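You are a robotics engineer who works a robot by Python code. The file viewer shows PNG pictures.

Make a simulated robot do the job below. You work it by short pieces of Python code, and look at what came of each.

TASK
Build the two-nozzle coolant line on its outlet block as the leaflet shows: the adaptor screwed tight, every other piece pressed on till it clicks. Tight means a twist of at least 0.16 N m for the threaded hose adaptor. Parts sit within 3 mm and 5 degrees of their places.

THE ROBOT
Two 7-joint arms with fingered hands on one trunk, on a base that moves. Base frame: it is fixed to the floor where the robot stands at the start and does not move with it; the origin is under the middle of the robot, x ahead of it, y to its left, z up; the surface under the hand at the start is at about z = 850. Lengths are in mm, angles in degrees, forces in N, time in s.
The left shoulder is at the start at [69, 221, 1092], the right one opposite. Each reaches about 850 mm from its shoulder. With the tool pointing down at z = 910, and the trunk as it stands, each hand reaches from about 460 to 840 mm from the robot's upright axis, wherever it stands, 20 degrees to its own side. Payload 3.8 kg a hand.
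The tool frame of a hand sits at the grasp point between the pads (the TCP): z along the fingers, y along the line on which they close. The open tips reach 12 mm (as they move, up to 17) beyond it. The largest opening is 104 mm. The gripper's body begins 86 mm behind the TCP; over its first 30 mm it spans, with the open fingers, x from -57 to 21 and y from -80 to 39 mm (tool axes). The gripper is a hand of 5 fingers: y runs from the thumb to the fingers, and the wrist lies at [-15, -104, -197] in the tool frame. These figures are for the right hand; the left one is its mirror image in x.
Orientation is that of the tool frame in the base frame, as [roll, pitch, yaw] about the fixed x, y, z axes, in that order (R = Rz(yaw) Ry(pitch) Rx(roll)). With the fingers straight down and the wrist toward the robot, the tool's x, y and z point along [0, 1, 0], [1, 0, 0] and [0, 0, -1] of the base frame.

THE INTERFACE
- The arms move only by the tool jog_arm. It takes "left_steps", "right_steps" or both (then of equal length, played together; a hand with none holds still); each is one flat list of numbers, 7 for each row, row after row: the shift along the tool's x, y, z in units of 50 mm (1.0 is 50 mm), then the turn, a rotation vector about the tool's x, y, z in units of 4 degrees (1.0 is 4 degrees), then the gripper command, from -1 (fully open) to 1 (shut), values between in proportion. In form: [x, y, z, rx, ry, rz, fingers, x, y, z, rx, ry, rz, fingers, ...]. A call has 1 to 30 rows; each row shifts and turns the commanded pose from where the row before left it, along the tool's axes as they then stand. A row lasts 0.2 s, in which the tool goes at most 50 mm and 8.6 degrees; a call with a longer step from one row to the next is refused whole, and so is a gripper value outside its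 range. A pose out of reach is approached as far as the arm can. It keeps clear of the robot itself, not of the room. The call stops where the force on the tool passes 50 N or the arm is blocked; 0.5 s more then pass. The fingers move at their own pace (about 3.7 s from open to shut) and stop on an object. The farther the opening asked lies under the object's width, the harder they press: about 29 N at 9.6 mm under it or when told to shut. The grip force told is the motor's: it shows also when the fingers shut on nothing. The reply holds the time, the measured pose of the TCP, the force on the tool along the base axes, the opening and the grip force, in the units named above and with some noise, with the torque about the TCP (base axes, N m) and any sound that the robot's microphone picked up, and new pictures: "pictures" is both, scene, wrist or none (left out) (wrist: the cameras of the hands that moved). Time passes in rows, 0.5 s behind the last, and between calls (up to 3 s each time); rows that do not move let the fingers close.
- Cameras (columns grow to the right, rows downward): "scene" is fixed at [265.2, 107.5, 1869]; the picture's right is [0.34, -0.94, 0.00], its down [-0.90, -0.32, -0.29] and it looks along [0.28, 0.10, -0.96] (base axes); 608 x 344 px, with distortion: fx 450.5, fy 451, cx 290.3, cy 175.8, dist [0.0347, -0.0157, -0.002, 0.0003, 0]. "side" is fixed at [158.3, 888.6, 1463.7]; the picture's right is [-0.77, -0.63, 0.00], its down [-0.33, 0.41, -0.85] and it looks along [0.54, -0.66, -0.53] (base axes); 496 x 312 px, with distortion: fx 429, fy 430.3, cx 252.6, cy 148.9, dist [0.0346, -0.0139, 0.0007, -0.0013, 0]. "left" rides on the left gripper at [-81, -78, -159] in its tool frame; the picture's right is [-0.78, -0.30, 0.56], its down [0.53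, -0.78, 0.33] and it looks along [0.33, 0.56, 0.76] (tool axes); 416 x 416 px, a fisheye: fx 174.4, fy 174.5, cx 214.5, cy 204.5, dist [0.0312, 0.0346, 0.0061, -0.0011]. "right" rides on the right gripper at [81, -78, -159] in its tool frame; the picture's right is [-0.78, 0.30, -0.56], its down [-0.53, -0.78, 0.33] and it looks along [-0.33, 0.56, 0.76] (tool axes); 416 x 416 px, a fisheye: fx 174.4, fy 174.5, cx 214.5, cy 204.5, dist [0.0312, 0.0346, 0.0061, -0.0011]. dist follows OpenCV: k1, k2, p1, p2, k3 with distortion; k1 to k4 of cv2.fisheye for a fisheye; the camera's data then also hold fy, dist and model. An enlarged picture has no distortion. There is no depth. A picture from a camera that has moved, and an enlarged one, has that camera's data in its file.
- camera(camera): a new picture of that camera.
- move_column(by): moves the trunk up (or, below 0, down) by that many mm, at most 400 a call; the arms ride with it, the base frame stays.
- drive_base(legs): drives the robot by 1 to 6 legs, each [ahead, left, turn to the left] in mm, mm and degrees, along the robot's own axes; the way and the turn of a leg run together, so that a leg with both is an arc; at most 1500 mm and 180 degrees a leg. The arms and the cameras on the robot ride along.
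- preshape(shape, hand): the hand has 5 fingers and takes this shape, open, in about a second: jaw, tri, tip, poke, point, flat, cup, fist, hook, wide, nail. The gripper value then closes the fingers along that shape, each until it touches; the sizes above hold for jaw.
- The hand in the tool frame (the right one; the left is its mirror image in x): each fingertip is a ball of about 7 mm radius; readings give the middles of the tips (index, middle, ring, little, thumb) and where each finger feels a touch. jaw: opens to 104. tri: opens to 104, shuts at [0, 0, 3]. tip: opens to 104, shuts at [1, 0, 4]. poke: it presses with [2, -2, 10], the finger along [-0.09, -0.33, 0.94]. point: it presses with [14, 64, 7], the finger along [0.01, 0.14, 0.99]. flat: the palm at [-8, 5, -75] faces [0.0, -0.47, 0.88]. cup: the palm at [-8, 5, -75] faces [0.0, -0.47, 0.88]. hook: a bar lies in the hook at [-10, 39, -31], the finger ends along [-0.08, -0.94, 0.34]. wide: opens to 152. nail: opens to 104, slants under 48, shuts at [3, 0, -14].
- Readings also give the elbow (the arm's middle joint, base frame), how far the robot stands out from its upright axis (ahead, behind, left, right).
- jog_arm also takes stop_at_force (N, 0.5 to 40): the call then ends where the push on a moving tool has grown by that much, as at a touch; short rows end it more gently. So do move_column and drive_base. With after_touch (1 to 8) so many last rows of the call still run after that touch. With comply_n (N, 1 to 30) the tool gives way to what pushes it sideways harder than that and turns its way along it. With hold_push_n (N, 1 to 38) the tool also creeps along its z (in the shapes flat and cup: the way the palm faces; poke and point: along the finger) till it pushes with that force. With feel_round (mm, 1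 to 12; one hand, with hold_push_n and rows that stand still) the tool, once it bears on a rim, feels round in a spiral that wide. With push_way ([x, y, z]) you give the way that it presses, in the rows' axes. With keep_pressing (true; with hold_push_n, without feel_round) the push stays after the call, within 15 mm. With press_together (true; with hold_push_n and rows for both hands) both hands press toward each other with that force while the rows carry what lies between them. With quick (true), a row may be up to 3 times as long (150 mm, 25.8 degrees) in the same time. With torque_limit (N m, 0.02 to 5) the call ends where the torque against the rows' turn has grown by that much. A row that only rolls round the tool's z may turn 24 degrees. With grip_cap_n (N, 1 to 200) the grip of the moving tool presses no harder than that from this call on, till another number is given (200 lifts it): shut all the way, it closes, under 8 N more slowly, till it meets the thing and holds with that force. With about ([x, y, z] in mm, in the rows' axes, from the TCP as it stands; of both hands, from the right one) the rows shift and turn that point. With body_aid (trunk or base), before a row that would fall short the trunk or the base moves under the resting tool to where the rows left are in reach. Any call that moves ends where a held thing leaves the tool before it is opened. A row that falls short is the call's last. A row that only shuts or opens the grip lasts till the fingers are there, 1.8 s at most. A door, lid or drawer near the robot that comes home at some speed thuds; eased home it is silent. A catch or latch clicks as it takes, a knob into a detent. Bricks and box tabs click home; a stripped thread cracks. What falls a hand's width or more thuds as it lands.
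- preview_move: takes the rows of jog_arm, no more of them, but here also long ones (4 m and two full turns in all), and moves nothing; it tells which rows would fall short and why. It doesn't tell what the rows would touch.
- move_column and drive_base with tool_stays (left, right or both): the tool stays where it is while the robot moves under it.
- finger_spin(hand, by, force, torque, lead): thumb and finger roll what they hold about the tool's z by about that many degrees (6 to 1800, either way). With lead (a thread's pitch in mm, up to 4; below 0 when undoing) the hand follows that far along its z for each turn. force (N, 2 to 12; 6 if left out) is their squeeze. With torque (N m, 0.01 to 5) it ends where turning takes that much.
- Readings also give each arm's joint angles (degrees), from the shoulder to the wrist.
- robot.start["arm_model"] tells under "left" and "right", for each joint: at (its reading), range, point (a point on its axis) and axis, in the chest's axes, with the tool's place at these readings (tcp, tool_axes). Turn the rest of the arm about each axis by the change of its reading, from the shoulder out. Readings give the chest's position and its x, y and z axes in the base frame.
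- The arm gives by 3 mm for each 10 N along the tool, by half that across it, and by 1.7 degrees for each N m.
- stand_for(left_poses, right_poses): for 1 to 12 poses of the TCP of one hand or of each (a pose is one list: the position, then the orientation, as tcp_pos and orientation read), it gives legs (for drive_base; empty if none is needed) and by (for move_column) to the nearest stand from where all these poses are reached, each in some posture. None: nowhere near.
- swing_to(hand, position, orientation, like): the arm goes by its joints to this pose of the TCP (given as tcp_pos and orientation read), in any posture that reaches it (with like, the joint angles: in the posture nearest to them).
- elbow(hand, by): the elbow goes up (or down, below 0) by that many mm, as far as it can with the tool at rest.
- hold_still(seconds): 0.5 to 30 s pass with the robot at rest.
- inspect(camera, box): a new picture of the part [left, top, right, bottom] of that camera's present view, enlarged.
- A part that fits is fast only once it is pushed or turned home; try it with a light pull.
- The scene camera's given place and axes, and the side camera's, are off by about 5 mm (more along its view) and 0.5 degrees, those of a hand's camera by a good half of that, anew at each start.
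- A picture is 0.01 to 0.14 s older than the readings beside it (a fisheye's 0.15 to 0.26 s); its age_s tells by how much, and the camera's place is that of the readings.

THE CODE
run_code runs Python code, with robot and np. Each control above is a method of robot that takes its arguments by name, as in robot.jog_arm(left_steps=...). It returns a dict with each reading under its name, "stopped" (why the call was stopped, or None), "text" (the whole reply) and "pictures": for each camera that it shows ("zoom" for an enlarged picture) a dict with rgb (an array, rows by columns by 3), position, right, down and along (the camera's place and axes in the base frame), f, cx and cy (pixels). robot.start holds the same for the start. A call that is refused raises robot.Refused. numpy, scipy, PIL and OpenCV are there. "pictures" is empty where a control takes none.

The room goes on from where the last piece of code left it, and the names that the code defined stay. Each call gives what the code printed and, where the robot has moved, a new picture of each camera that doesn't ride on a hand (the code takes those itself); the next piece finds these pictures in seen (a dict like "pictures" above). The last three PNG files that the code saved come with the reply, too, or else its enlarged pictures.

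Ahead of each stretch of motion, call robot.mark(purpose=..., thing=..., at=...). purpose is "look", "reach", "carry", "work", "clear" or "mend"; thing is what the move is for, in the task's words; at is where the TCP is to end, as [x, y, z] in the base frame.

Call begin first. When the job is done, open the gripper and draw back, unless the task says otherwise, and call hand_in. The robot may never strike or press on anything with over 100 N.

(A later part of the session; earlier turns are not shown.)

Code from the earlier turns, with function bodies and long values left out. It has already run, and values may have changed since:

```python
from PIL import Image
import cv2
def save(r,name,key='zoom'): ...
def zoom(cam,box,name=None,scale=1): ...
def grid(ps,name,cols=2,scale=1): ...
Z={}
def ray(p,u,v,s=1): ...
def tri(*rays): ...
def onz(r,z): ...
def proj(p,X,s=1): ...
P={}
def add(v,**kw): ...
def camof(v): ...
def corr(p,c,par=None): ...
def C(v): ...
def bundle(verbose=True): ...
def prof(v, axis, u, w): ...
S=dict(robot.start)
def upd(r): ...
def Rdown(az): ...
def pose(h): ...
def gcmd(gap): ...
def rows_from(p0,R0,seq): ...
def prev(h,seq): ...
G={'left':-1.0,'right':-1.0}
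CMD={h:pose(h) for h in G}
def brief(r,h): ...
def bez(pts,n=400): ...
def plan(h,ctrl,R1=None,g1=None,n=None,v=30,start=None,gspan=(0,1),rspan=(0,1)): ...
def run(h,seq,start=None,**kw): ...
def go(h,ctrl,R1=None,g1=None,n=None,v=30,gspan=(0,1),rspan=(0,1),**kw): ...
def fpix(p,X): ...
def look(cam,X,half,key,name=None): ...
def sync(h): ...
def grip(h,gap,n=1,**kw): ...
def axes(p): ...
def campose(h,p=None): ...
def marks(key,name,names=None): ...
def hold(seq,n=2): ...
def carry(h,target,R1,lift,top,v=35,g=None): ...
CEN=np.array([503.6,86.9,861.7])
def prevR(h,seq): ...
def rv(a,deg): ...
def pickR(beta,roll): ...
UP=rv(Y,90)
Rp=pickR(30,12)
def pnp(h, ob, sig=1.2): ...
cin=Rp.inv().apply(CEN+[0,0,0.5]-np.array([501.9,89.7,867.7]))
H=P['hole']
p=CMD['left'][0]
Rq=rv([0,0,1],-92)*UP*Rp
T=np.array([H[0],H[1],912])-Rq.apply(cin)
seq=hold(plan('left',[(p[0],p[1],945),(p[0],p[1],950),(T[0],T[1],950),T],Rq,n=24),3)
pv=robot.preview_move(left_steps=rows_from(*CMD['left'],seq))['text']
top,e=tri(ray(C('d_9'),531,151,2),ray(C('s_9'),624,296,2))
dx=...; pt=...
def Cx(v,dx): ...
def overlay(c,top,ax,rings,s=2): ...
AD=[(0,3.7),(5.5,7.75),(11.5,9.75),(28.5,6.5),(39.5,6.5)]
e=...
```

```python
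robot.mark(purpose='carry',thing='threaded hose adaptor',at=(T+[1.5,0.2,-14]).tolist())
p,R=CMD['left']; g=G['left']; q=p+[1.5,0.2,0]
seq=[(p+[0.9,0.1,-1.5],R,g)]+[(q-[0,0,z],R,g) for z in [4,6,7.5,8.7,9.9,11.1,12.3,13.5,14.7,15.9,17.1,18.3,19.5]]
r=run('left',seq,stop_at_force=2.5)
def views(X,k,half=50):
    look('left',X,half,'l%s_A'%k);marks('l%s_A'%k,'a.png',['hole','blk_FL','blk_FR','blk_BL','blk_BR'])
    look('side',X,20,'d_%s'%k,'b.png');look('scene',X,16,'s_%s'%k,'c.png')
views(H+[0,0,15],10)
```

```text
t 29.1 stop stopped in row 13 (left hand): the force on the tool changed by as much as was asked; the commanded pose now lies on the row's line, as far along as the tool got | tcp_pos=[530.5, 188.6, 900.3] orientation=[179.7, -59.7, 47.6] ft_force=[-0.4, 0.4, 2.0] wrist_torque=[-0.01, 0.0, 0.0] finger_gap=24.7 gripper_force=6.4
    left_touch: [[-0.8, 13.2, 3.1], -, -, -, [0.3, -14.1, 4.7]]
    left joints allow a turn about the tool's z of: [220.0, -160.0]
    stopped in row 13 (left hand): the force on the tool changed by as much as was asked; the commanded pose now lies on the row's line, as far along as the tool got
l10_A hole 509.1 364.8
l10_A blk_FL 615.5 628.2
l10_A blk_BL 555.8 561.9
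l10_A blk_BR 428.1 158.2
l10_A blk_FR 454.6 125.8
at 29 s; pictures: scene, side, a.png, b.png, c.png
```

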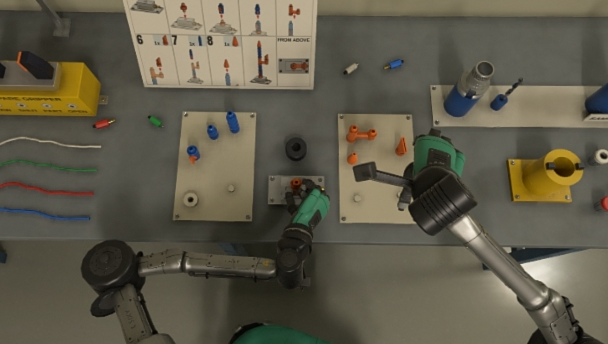

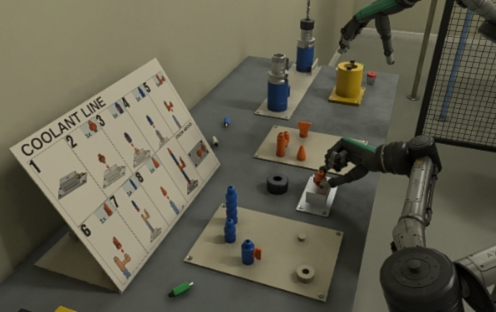

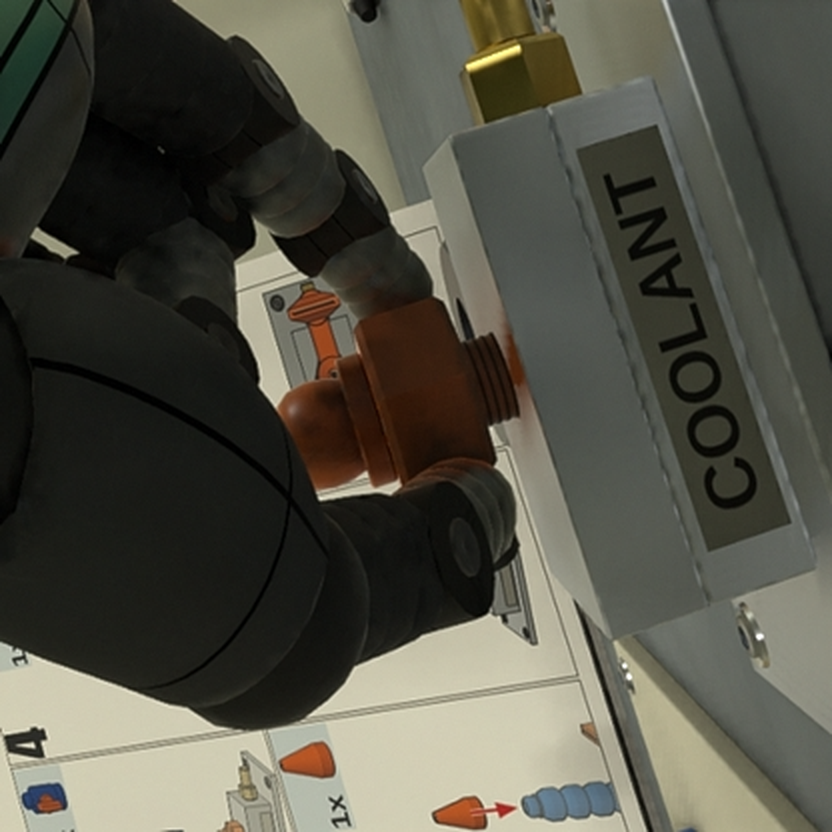

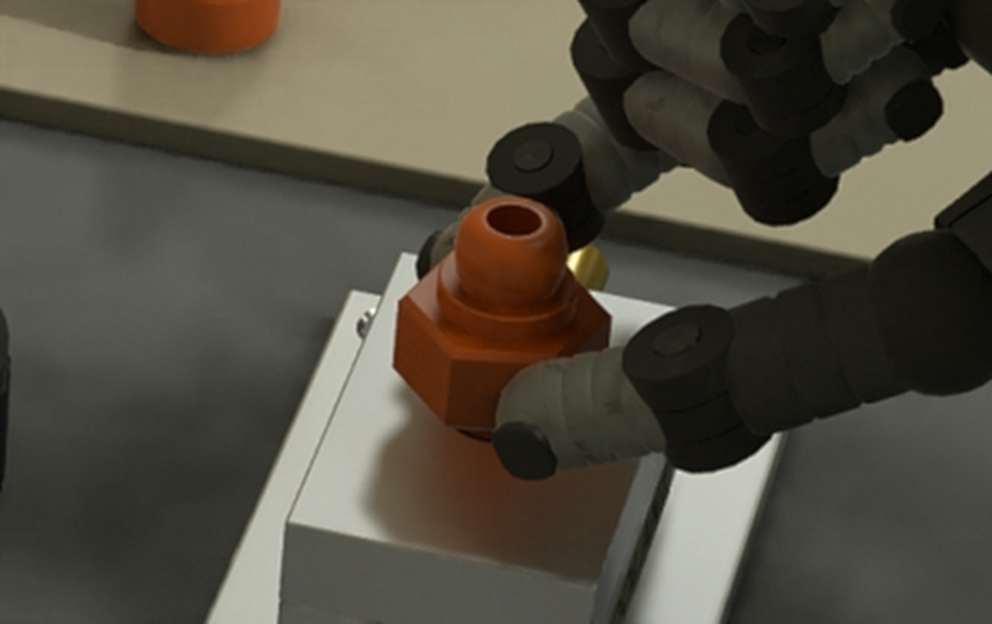

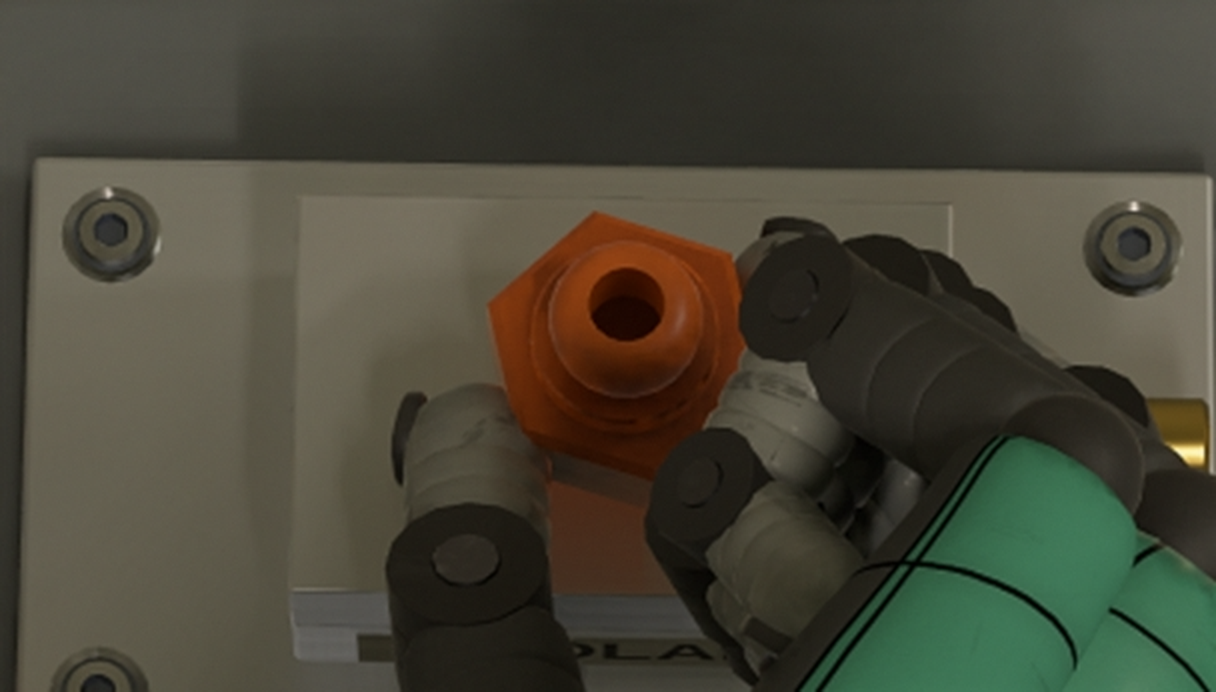

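```python
top,e=tri(ray(C('d_10'),514,219,2),ray(C('s_10'),626,304,2)); print(top,e,top-H)
pt,Rt,dx=pnp('left',[('blk_FL','l10_A',614,640),('blk_BL','l10_A',555,575),('blk_BR','l10_A',424,168),('blk_FR','l10_A',452,137)]); print(pt)
CMD['left']=(pt,Rq)
T=np.array([H[0],H[1],top[2]-14.3]); Rs=Rdown(-43)
robot.mark(purpose='reach',thing='threaded hose adaptor',at=T.tolist())
g=gcmd(42)
seq=[(pt,Rq,g)]; G['left']=g
seq+=hold(plan('left',[(pt+T)/2+[0,0,2],T],Rs,n=11),2)
r=run('left',seq); print(T,campose('left')[0],S['left_fingertips'])
views(H+[0,0,15],11)
```

```text
[534.67 192.88 918.55] [0.05, 0.05] [-0.24 -0.13 34.24]
shift [ 0.81 -1.1  -0.81  0.04  0.01  0.03] res [-0.4  1.8 -1.  -2.2  1.8 -0.4 -0.1  0.2]
[531.63 188.07 899.39]
t 33.0 stop None | tcp_pos=[534.9, 192.4, 904.9] orientation=[179.9, 0.3, 47.1] ft_force=[0.3, 0.9, 0.2] wrist_torque=[0.03, -0.03, 0.02] finger_gap=42.4 gripper_force=0.0
    left_mean force: [-0.21, -0.08, -0.05]
    right_mean force: [0.09, -0.14, -0.01]
    left joints allow a turn about the tool's z of: [160.0, -170.0]
[534.91 193.01 904.25] [532.93 194.25 905.01] [[0.5, 27.4, 4.1], [9.1, -4.4, -46.9], [24.8, -6.9, -55.8], [36.3, -8.5, -62.1], [0.0, -30.0, 3.0]]
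l11_A hole 471.9 416.0
l11_A blk_FL 585.0 665.1
l11_A blk_BL 336.2 634.6
l11_A blk_BR 384.9 216.5
l11_A blk_FR 610.4 195.4
at 33 s; pictures: scene, side, a.png, b.png, c.png
```

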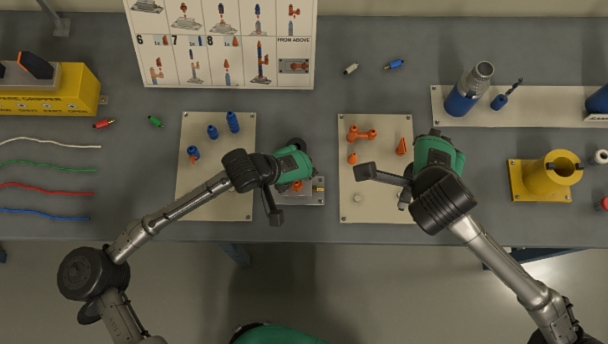

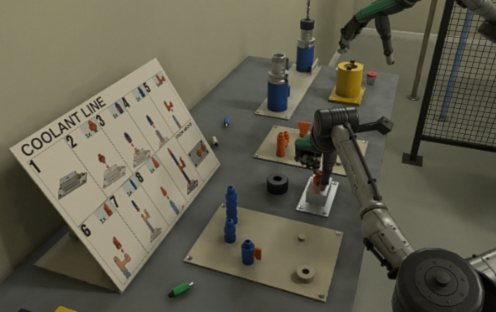

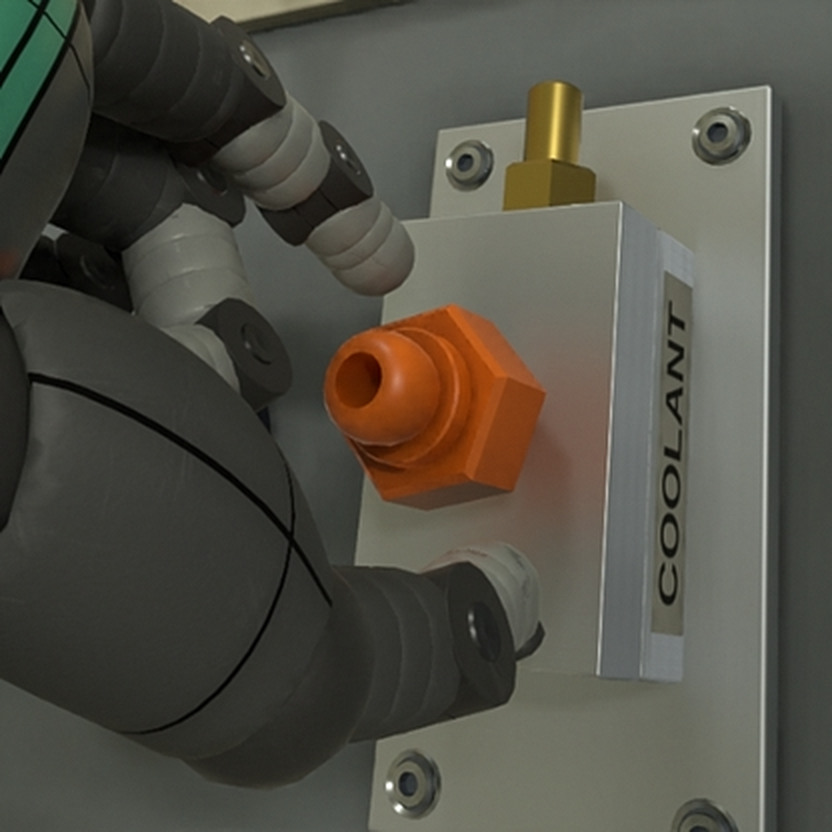

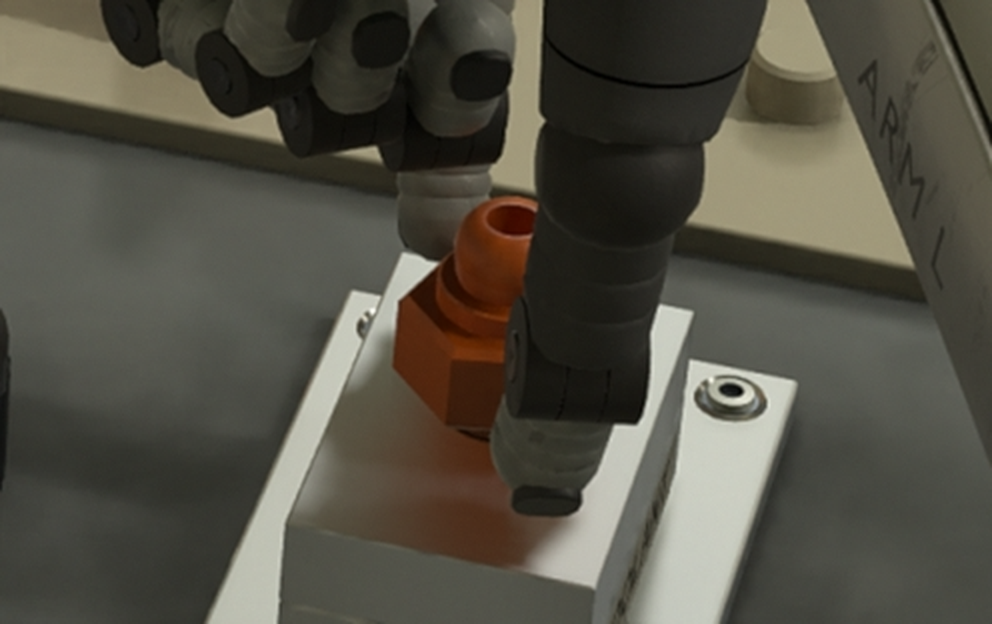

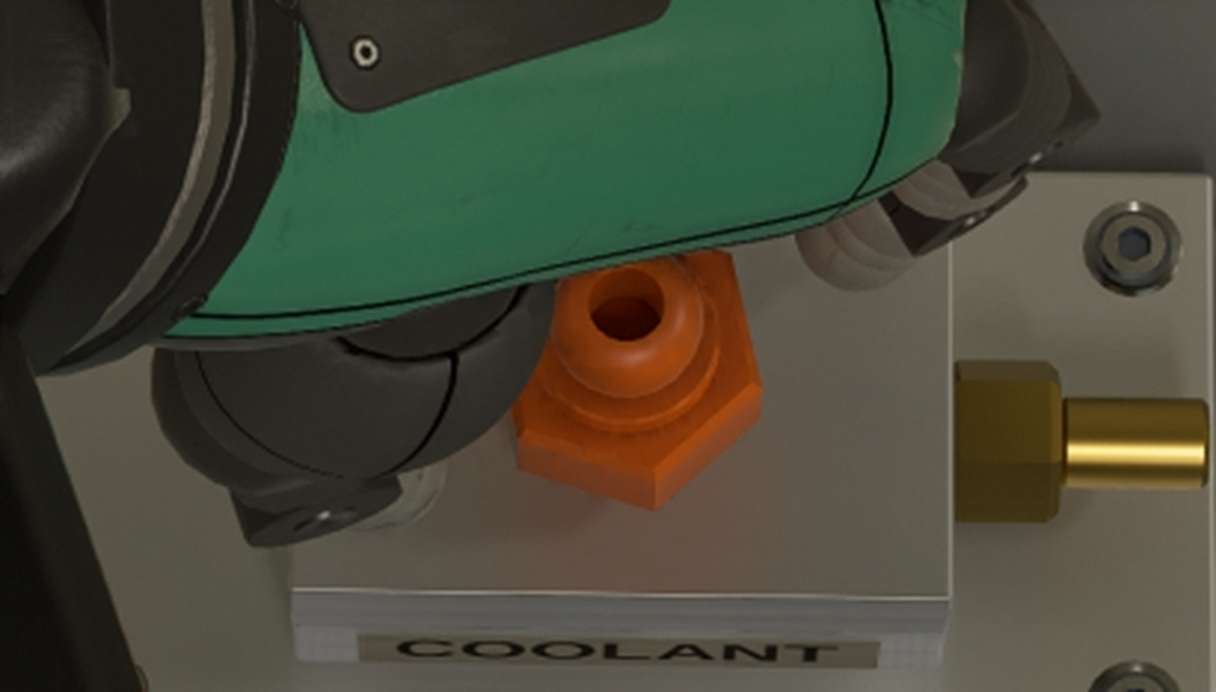

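```python
pt,Rt,dx=pnp('left',[('blk_FL','l11_A',598,676),('blk_FR','l11_A',620,202),('bscr_BL','l11_A',409,785),('bscr_FR','l11_A',718,132),('bscr_BR','l11_A',466,163),(top,'l11_A',359,380)]); print(pt, Rt.inv().apply(top-pt))
c=Cx('l11_A',dx)
X,e=tri(ray(c,368,250,2),ray(C('s_11'),862,226,2),ray(C('d_11'),444,215,2)); print(Rt.inv().apply(X-pt),e)
```

```text
shift [ 2.25 -0.63  0.1  -0.04 -0.04  0.08] res [ 1.  -0.3  2.5 -0.6 -2.6 -0.1 -0.4  2.9 -1.2  0.8 -0.1 -2. ]
[535.18 193.62 905.11] [ -0.95   0.19 -13.44]
[ 0.37 28.73  5.34] [0.4, 0.15, 0.32]
at 33 s; pictures: none, as the robot has not moved
```

```python
robot.mark(purpose='work',thing='threaded hose adaptor',at=[H[0],H[1],899.5])
r=upd(robot.finger_spin(hand='left',by=360,force=6,lead=1.5)); brief(r,'left')
def bore(key,guess,rad=3.7):
    # centre of the dark bore near a guessed 3D point
    c=C(key); im=Z[key]['rgb'].astype(float); u,v=proj(c,guess); rp=c['f']*rad/((guess-c['position'])@c['along'])
    gch=im.max(2); yy,xx=np.mgrid[:gch.shape[0],:gch.shape[1]]; m=np.hypot(xx-u,yy-v)<1.7*rp
    lo=np.percentile(gch[m],8); hi=np.percentile(gch[m],75); b=((gch<lo+0.62*(hi-lo))&m).astype(np.uint8)
    n,lab,st,ce=cv2.connectedComponentsWithStats(b); k=min(range(1,n),key=lambda i:np.hypot(*(ce[i]-[u,v]))+(1e3 if st[i,4]<0.8*rp*rp else 0))
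    return (ce[k]+0.5)*2-0.5
views(H+[0,0,15],12)
```

```text
t 57.8 stop None | tcp_pos=[535.0, 192.7, 904.4] orientation=[179.9, 0.2, 47.1] ft_force=[-0.4, 0.9, 0.0] wrist_torque=[0.0, 0.02, -0.03] finger_gap=27.6 gripper_force=0.1
    left_mean force: [-0.2, -0.02, 0.05]
    right_mean force: [0.06, -0.01, -0.08]
    fingers rolled: 358.0
    strokes: 11
l12_A hole 469.4 408.8
l12_A blk_FL 583.8 660.2
l12_A blk_BL 333.8 628.1
l12_A blk_BR 381.6 207.8
l12_A blk_FR 608.1 187.3
at 58 s; pictures: scene, side, a.png, b.png, c.png
```

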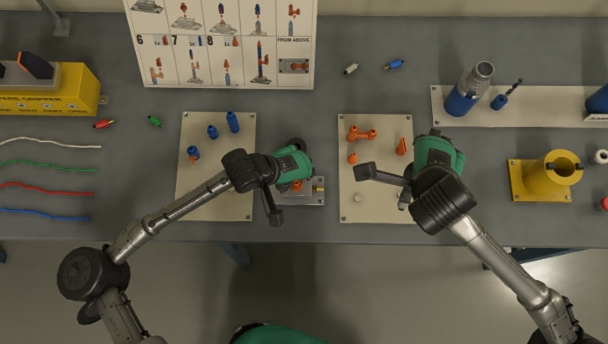

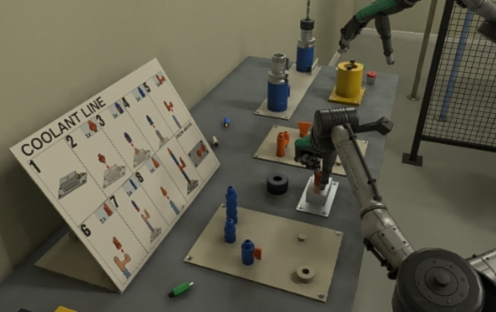

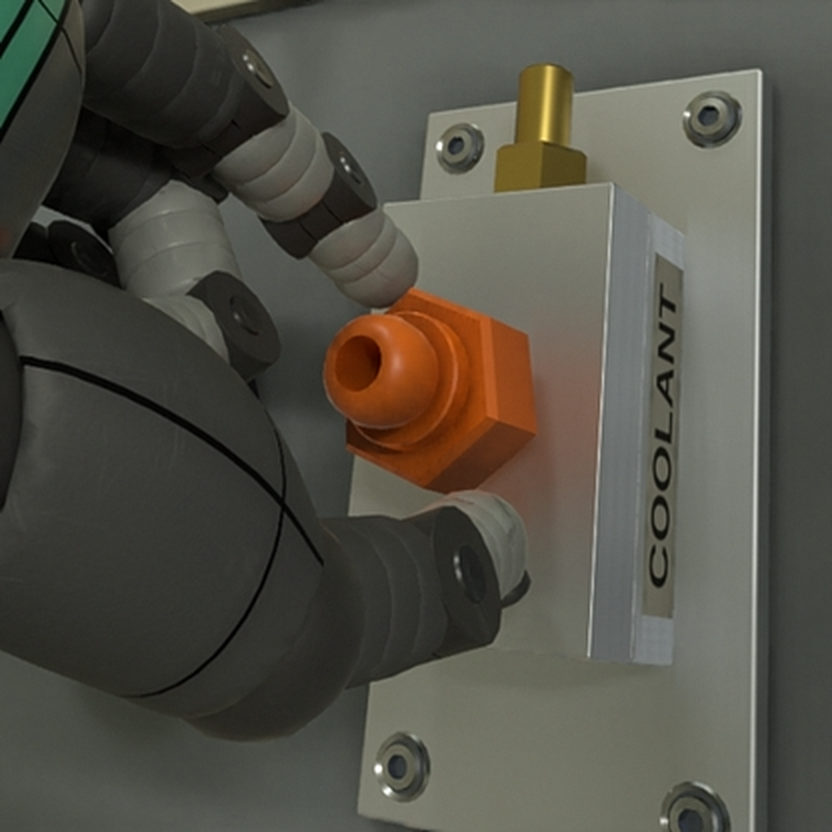

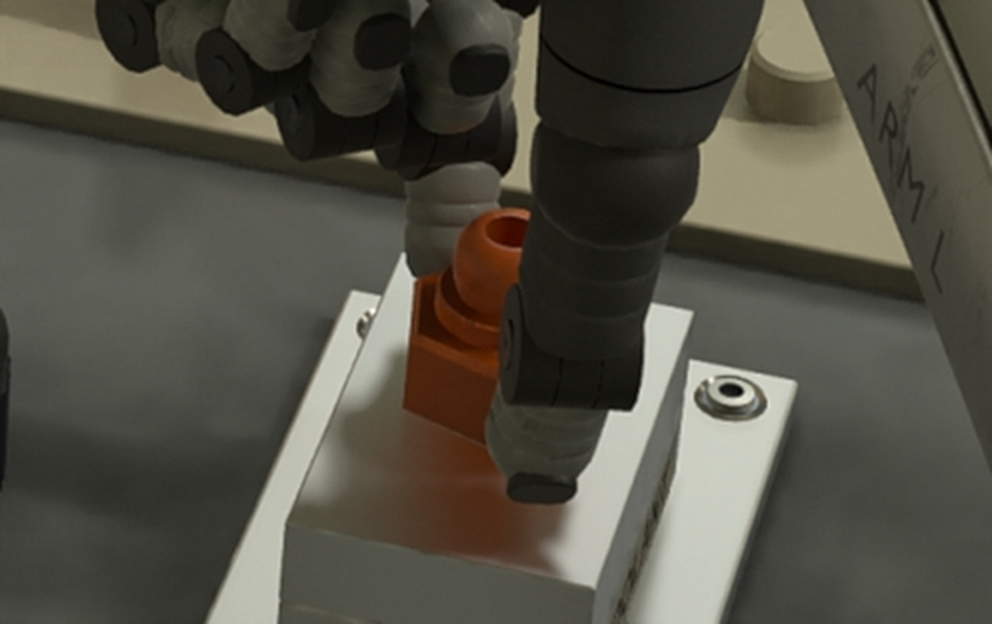

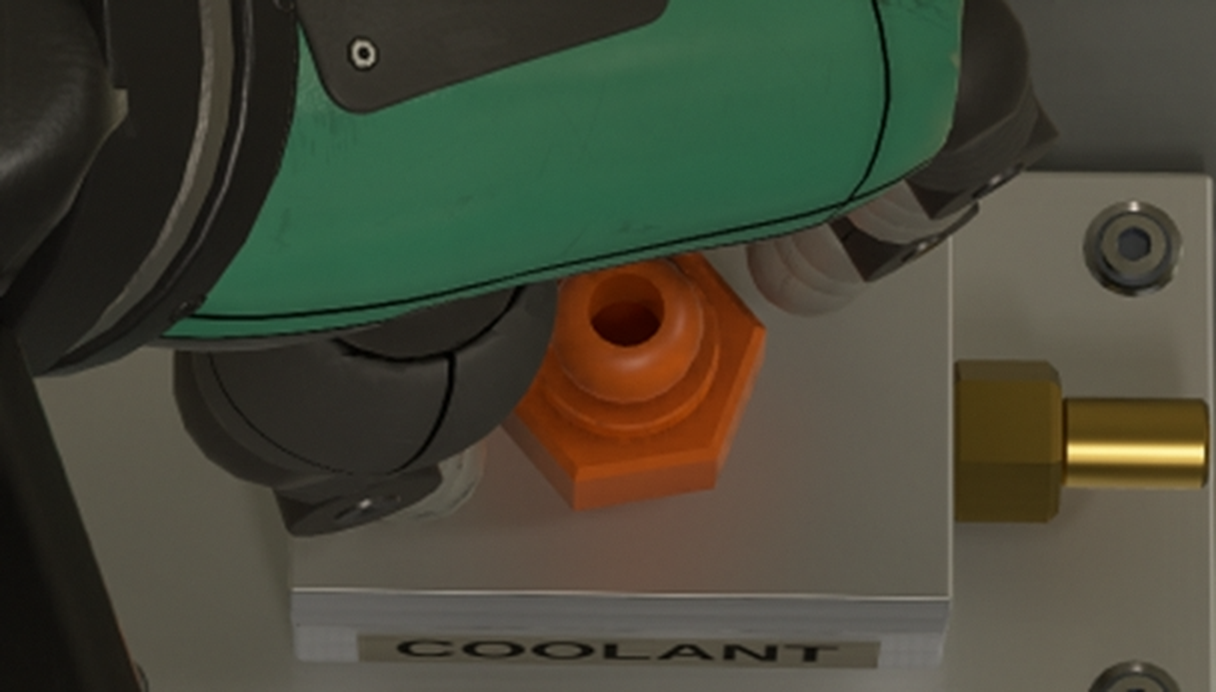

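```python
print(top[2],prof('d_12',top,512,232)[1]+851.1)
top2,e=tri(ray(C('d_12'),512,232,2),ray(C('s_12'),626,311,2)); print(top2,e)
X,e=tri(ray(C('s_12'),574,510,2),ray(Cx('l12_A',pnp('left',[('blk_FL','l12_A',589,658),('blk_FR','l12_A',612,183),('bscr_BL','l12_A',398,768),('bscr_FR','l12_A',710,115),('bscr_BR','l12_A',457,146)])[2]),537,434,2)); print(X,e,X-H)
```

```text
918.5549543955103 916.3000000000001
[534.7  192.86 916.25] [0.14, 0.14]
shift [ 1.    0.72 -0.89  0.   -0.03  0.01] res [ 0.6  0.2  1.4 -0.3 -0.6 -0.6 -1.   1.2 -0.9 -0.5]
[519.77 193.   889.56] [0.03, 0.03] [-15.14  -0.02   5.25]
at 58 s; pictures: none, as the robot has not moved
```

```python
r=upd(robot.finger_spin(hand='left',by=900,force=8,lead=2.2,torque=0.22)); brief(r,'left')
views(H+[0,0,15],13)
```

```text
t 120.6 stop the twist at the wrist rose to the torque asked for | tcp_pos=[536.1, 191.9, 901.8] orientation=[179.7, -0.3, -2.3] ft_force=[0.0, -0.3, 0.0] wrist_torque=[-0.02, 0.0, 0.0] finger_gap=38.9 gripper_force=0.1
    left_mean force: [-0.35, -0.17, 0.37]
    right_mean force: [-0.11, 0.08, -0.08]
    fingers rolled: 879.0
    strokes: 24
l13_A hole 472.0 410.7
l13_A blk_FL 723.4 457.5
l13_A blk_BL 522.4 692.4
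l13_A blk_BR 276.6 371.5
l13_A blk_FR 431.6 177.6
at 121 s; pictures: scene, side, a.png, b.png, c.png
```

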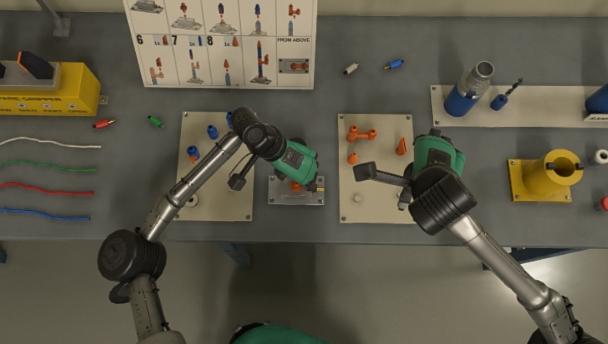

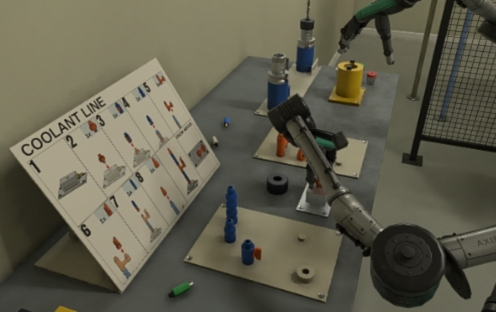

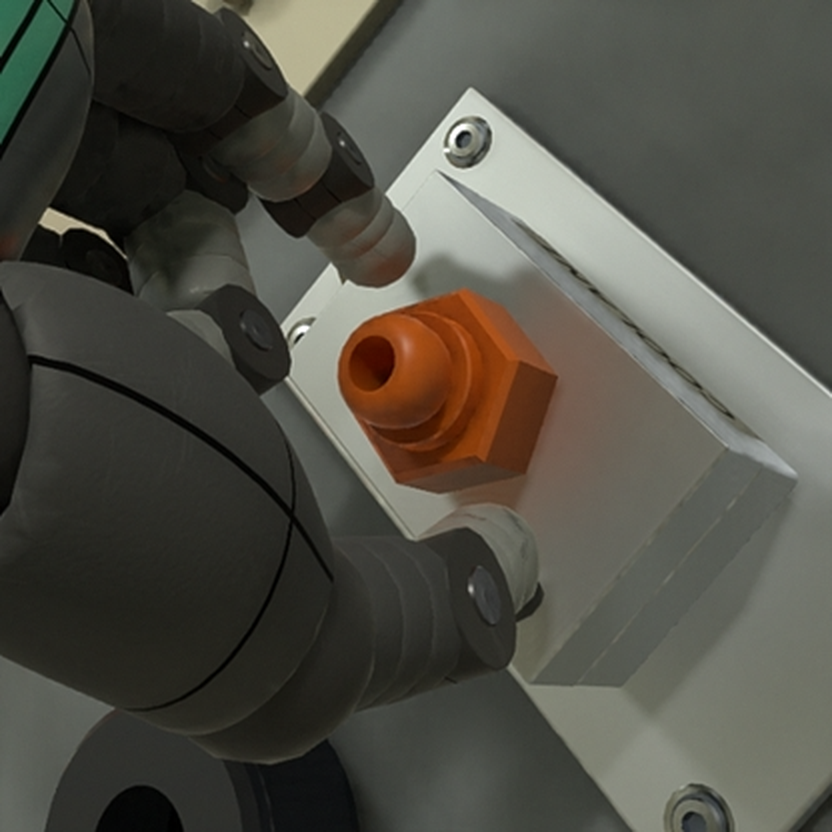

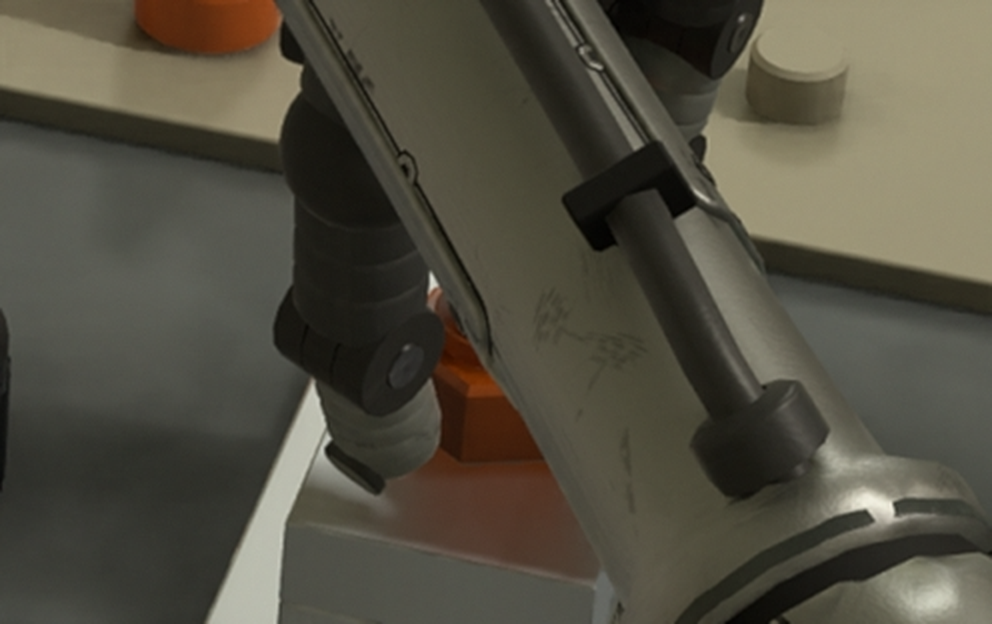

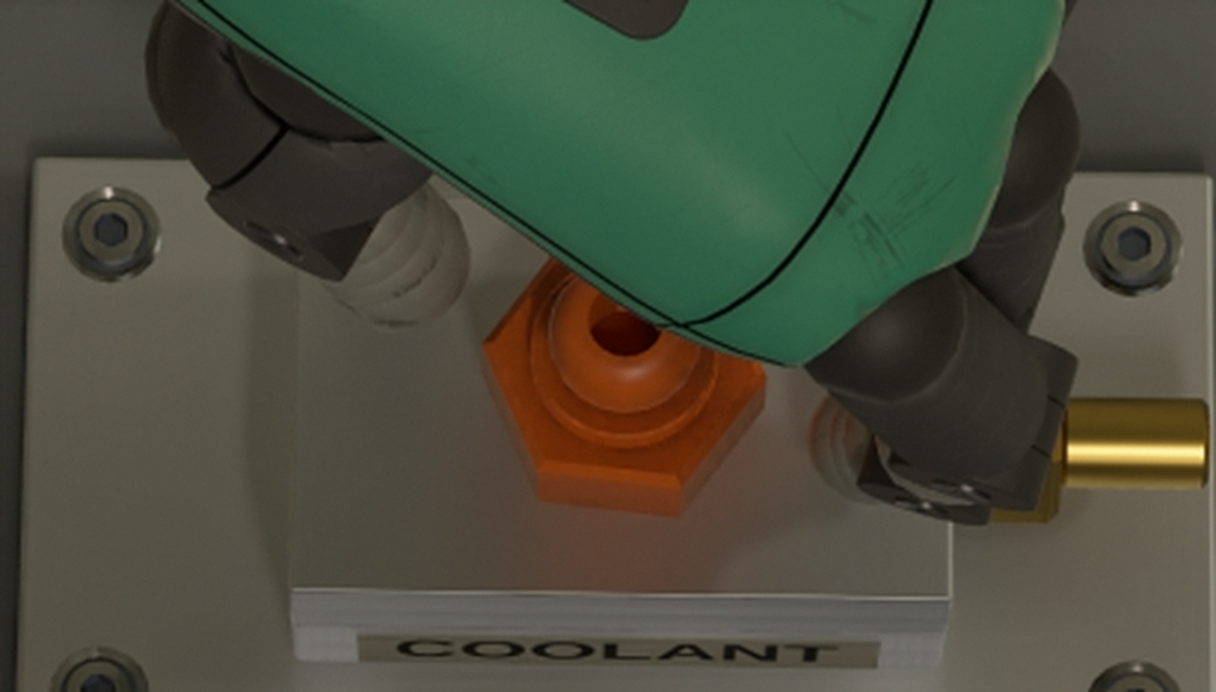

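```python
print(r['text'])
pt,Rt,dx=pnp('left',[('blk_FL','l13_A',729,447),('blk_FR','l13_A',439,171),('blk_BL','l13_A',530,684),('bscr_FR','l13_A',464,138),('bscr_BL','l13_A',694,820)]);print(pt)
c=Cx('l13_A',dx)
top3,e=tri(ray(c,373,362,2),ray(C('s_13'),624,320,2)); print(top3,e,top3-H)
X,e=tri(ray(c,557,377,2),ray(C('s_13'),538,501,2)); print(X-H,e)
X,e=tri(ray(c,525,474,2),ray(C('d_13'),460,461,2)); print(X-H,e)
# valve heading
look('scene',P['valve']+[-8,-3,-20],13,'s_V','a.png');look('side',P['valve']+[-8,-3,-20],17,'d_V','b.png');
```

```text
t: 120.6
left_tcp_pos: [536.1, 191.9, 901.8]
left_orientation: [179.7, -0.3, -2.3]
left_ft_force: [0.0, -0.3, 0.0]
left_mean force: [-0.35, -0.17, 0.37]
left_wrist_torque: [-0.02, 0.0, 0.0]
left_finger_gap: 38.9
left_gripper_force: 0.1
left_shape: tip
left_fingertips: [[-0.2, 27.9, 3.9], [8.6, -4.1, -47.6], [25.4, -8.5, -57.9], [37.0, -6.9, -63.1], [-1.3, -27.7, 2.7]]
left_joint angles: [73.1, 48.1, -47.8, 87.0, 102.2, -89.0, -58.8]
left_elbow: [262.9, 427.2, 1007.0]
right_tcp_pos: [557.7, -6.1, 1125.1]
right_orientation: [-180.0, -0.1, 90.1]
right_ft_force: [-0.2, -0.8, 0.6]
right_mean force: [-0.11, 0.08, -0.08]
right_wrist_torque: [0.02, 0.01, -0.01]
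right_finger_gap: 103.6
right_gripper_force: 0.1
right_shape: jaw
right_fingertips: [[5.7, 57.6, 2.7], [-11.1, 59.1, 4.1], [-27.6, 58.6, -0.8], [-43.3, 57.8, -18.7], [1.0, -59.0, 1.5]]
right_joint angles: [114.8, 19.0, -67.2, 87.1, -113.9, 102.3, -119.1]
right_elbow: [343.0, -287.3, 1168.4]
trunk travel left (down, up): [-176.0, 281.0]
robot x, y, heading: [1.6, -1.3, 0.3]
stands out: [634.0, 316.0, 502.0, 364.0]
chest position: [29.3, 0.6, 1099.8]
chest axes: [[0.9787, 0.0, -0.2053], [0.0, 1.0, -0.0001], [0.2053, 0.0001, 0.9787]]
fingers rolled: 879.0
strokes: 24
stopped: the twist at the wrist rose to the torque asked for
shift [ 1.01  1.11  1.38 -0.07  0.03  0.04] res [ 0.2 -0.8 -1.2 -0.8 -0.3 -4.3  1.9  2.4 -0.4  4.3]
[536.47 192.99 902.59]
[534.57 193.   913.2 ] [0.12, 0.12] [-0.34 -0.01 28.89]
[-14.3    4.23   1.57] [0.26, 0.26]
[-3.42 14.67  2.05] [0.06, 0.06]
at 121 s; pictures: a.png, b.png
```

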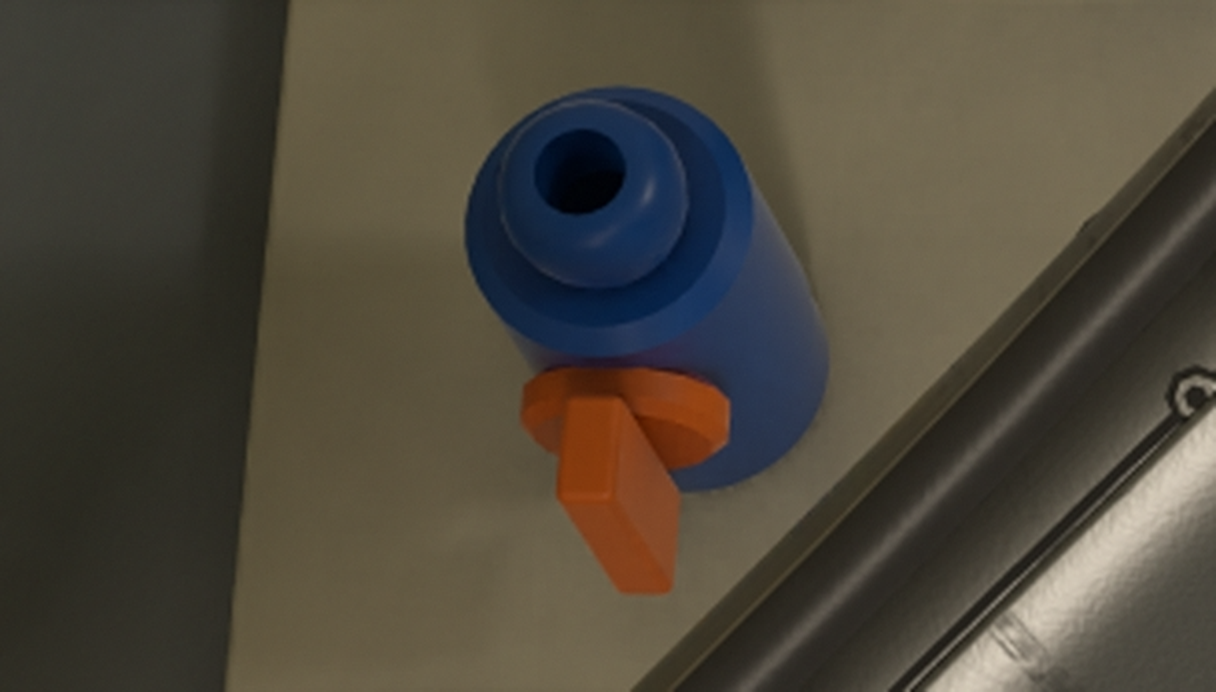

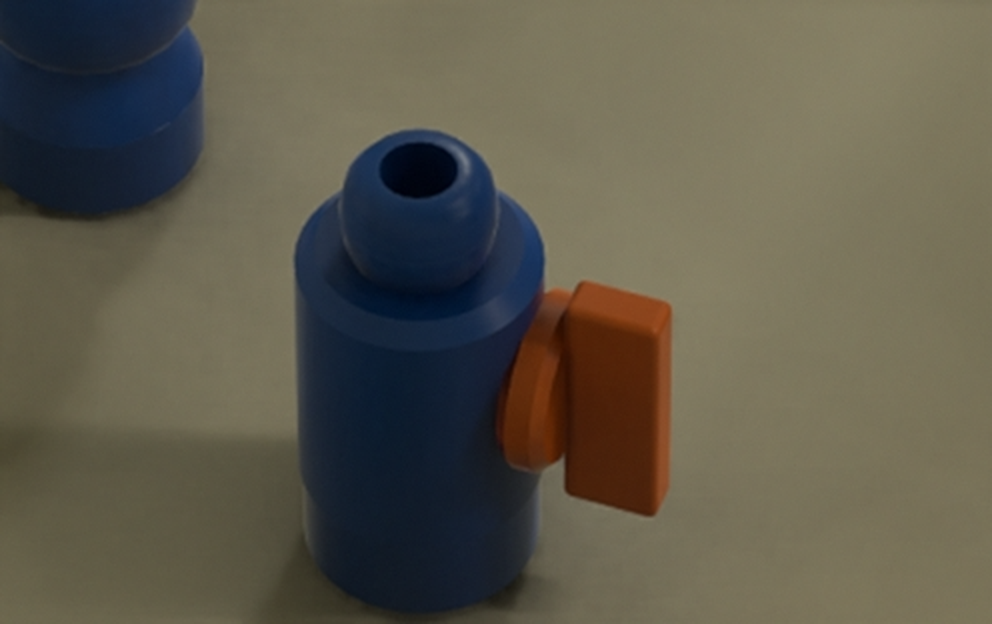

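```python
hv,e=tri(ray(C('s_V'),584,497,2),ray(C('d_V'),665,318,2)); d=hv-P['valve']; print('handle top',d,e,np.degrees(np.arctan2(d[1],d[0]))+360)
hv2,e=tri(ray(C('s_V'),646,593,2),ray(C('d_V'),661,502,2)); d=hv2-P['valve']; print('handle bot',d,e,np.degrees(np.arctan2(d[1],d[0]))+360)
print(tri(ray(C('s_V'),580,171,2),ray(C('d_V'),419,170,2)),P['valve'])
A=P['adapt']
look('scene',A-[0,0,30],10,'s_H','a.png');look('left',A-[0,0,30],14,'l13_H','b.png');look('right',H+[0,0,10],14,'r0_H','c.png')
print(proj(C('s_H'),A-[0,0,28.9],2),proj(Cx('l13_H',dx),A-[0,0,28.9],2),proj(Cx('l13_H',dx),A-[0,0,27.9],2))
```

```text
handle top [-24.02  -8.7  -11.58] [0.12, 0.12] 199.9177156147683
handle bot [-23.88  -8.7  -37.25] [0.02, 0.02] 200.01137504039892
(array([531.61, 446.14, 904.6 ]), [0.02, 0.02]) [531.3  446.36 904.86]
Traceback (most recent call last):
  File "code40", line 5, in <module>
    look('scene',A-[0,0,30],10,'s_H','a.png');look('left',A-[0,0,30],14,'l13_H','b.png');look('right',H+[0,0,10],14,'r0_H','c.png')
                                              ~~~~^^^^^^^^^^^^^^^^^^^^^^^^^^^^^^^^^^^^^^
  File "code13", line 42, in look
    Z[key]=zoom(cam,box,name,2); return Z[key]
           ~~~~^^^^^^^^^^^^^^^^
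  File "code2", line 2, in zoom
    r=robot.inspect(camera=cam,box=box); p=r['pictures']['zoom']
Refused: the op, or a key or number that it needs
at 121 s; pictures: a.png
```

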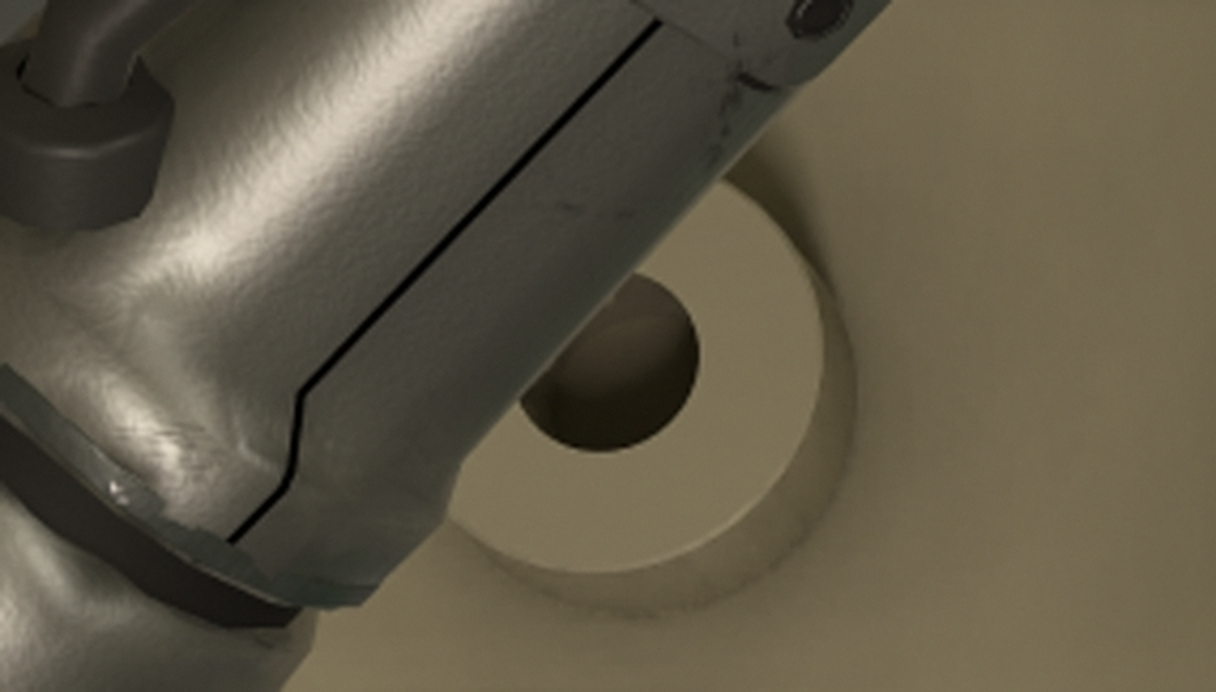

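```python
look('side',A-[0,0,30],16,'d_H');
im=overlay(C('d_H'),A,[0,0,1],[(28.9,7.3),(28.9,16.5)]); Image.fromarray(im).save('a.png')
print(proj(C('d_H'),A-[0,0,28.9],2),proj(C('d_H'),A-[0,0,27.9],2),proj(C('s_H'),A-[0,0,28.9],2),proj(C('s_H'),A-[0,0,27.9],2))
print(tri(ray(C('sL2'),282,337,2),ray(C('dL2'),492,261,2)),A)
look('right',H+[0,0,10],14,'r0_H','c.png');
```

```text
[515.92 325.75] [516.6  318.16] [606.61 362.48] [603.74 359.13]
(array([427.58, 410.1 , 896.43]), [0.05, 0.05]) [427.59 410.12 896.37]
at 121 s; pictures: a.png, c.png
```

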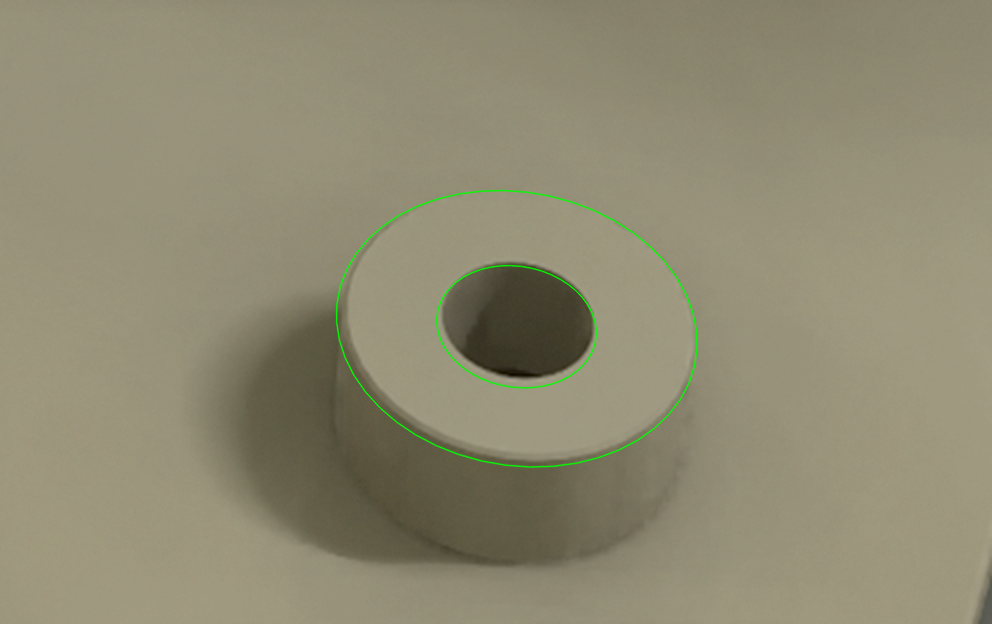

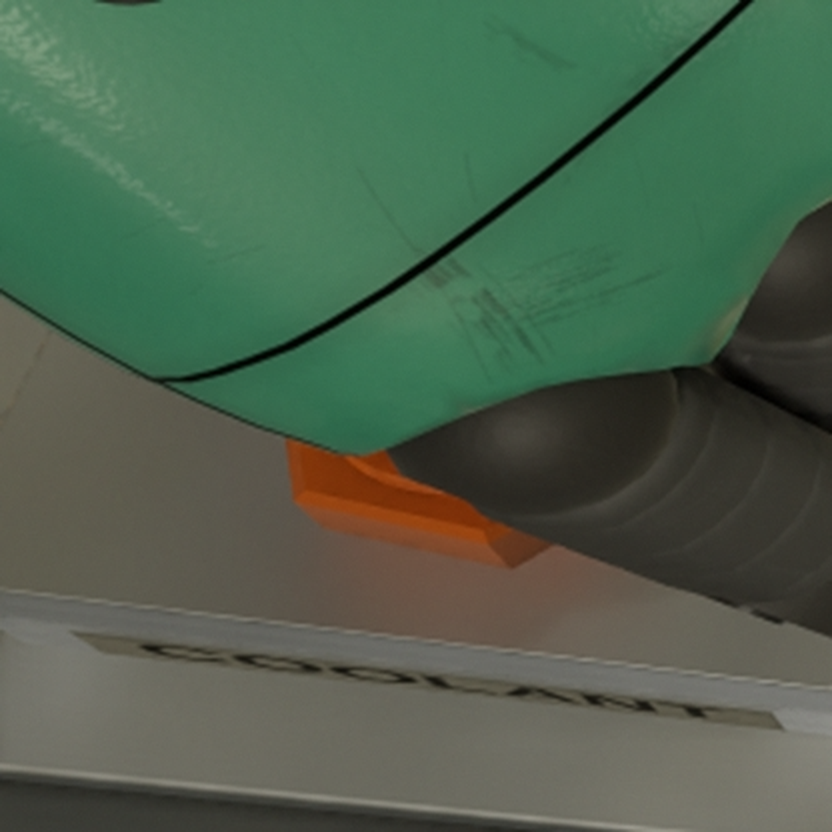

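```python
CMD['left']=(np.array([536.1,192.6,902.2]),pose('left')[1]); G['left']=gcmd(39)
T=np.array([534.7,192.9,900.3])
robot.mark(purpose='work',thing='threaded hose adaptor',at=T.tolist())
seq=plan('left',[T],Rdown(-76),gcmd(34),n=3)+[(T,Rdown(-76),gcmd(12))]*2
r=run('left',seq,grip_cap_n=28)
def tq(h,n=4):
    a=np.array([upd(robot.hold_still(seconds=0.5))[h+'_wrist_torque'] for _ in range(n)]); print(a[:,2],a.mean(0)); return a.mean(0)
look('scene',H+[0,0,15],16,'s_14','a.png')
r=run('left',[(T,Rdown(-76-1.5*i),gcmd(12)) for i in range(1,21)],torque_limit=0.24)
tq('left',3); print(S['left_fingertips'])
look('scene',H+[0,0,15],16,'s_15','b.png');look('left',H+[0,0,15],50,'l15_A','c.png');
```

```text
t 122.8 stop None | tcp_pos=[533.2, 191.9, 898.8] orientation=[-180.0, 0.0, 13.6] ft_force=[-3.4, 0.0, -0.3] wrist_torque=[0.03, 0.05, -0.1] finger_gap=22.0 gripper_force=28.0
    left_mean force: [-1.0, 0.61, 0.21]
    left_touch: [[-0.9, 14.2, 2.3], -, -, -, [0.9, -13.1, 2.0]]
    right_mean force: [-0.11, -0.12, -0.28]
    left joints allow a turn about the tool's z of: [130.0, -200.0]
t 126.6 stop stopped in row 14 (left hand): the torque grew by the amount asked; the commanded pose is now the measured one | tcp_pos=[535.0, 192.9, 898.4] orientation=[179.9, -0.3, -4.8] ft_force=[2.4, 1.6, -0.2] wrist_torque=[-0.01, 0.0, 0.21] finger_gap=21.9 gripper_force=27.8
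    left_touch: [[-0.8, 14.1, 2.7], -, -, -, [-3.4, -13.2, 1.8]]
    left joints allow a turn about the tool's z of: [110.0, -220.0]
    stopped in row 14 (left hand): the torque grew by the amount asked; the commanded pose is now the measured one
[0.25 0.24 0.3 ] [-0.01 -0.03  0.26]
[[0.5, 16.9, 3.4], [9.5, -1.8, -59.2], [24.9, -4.1, -64.9], [37.1, -4.6, -69.6], [-2.6, -17.0, 1.8]]
at 128 s; pictures: scene, side, a.png, b.png, c.png
```

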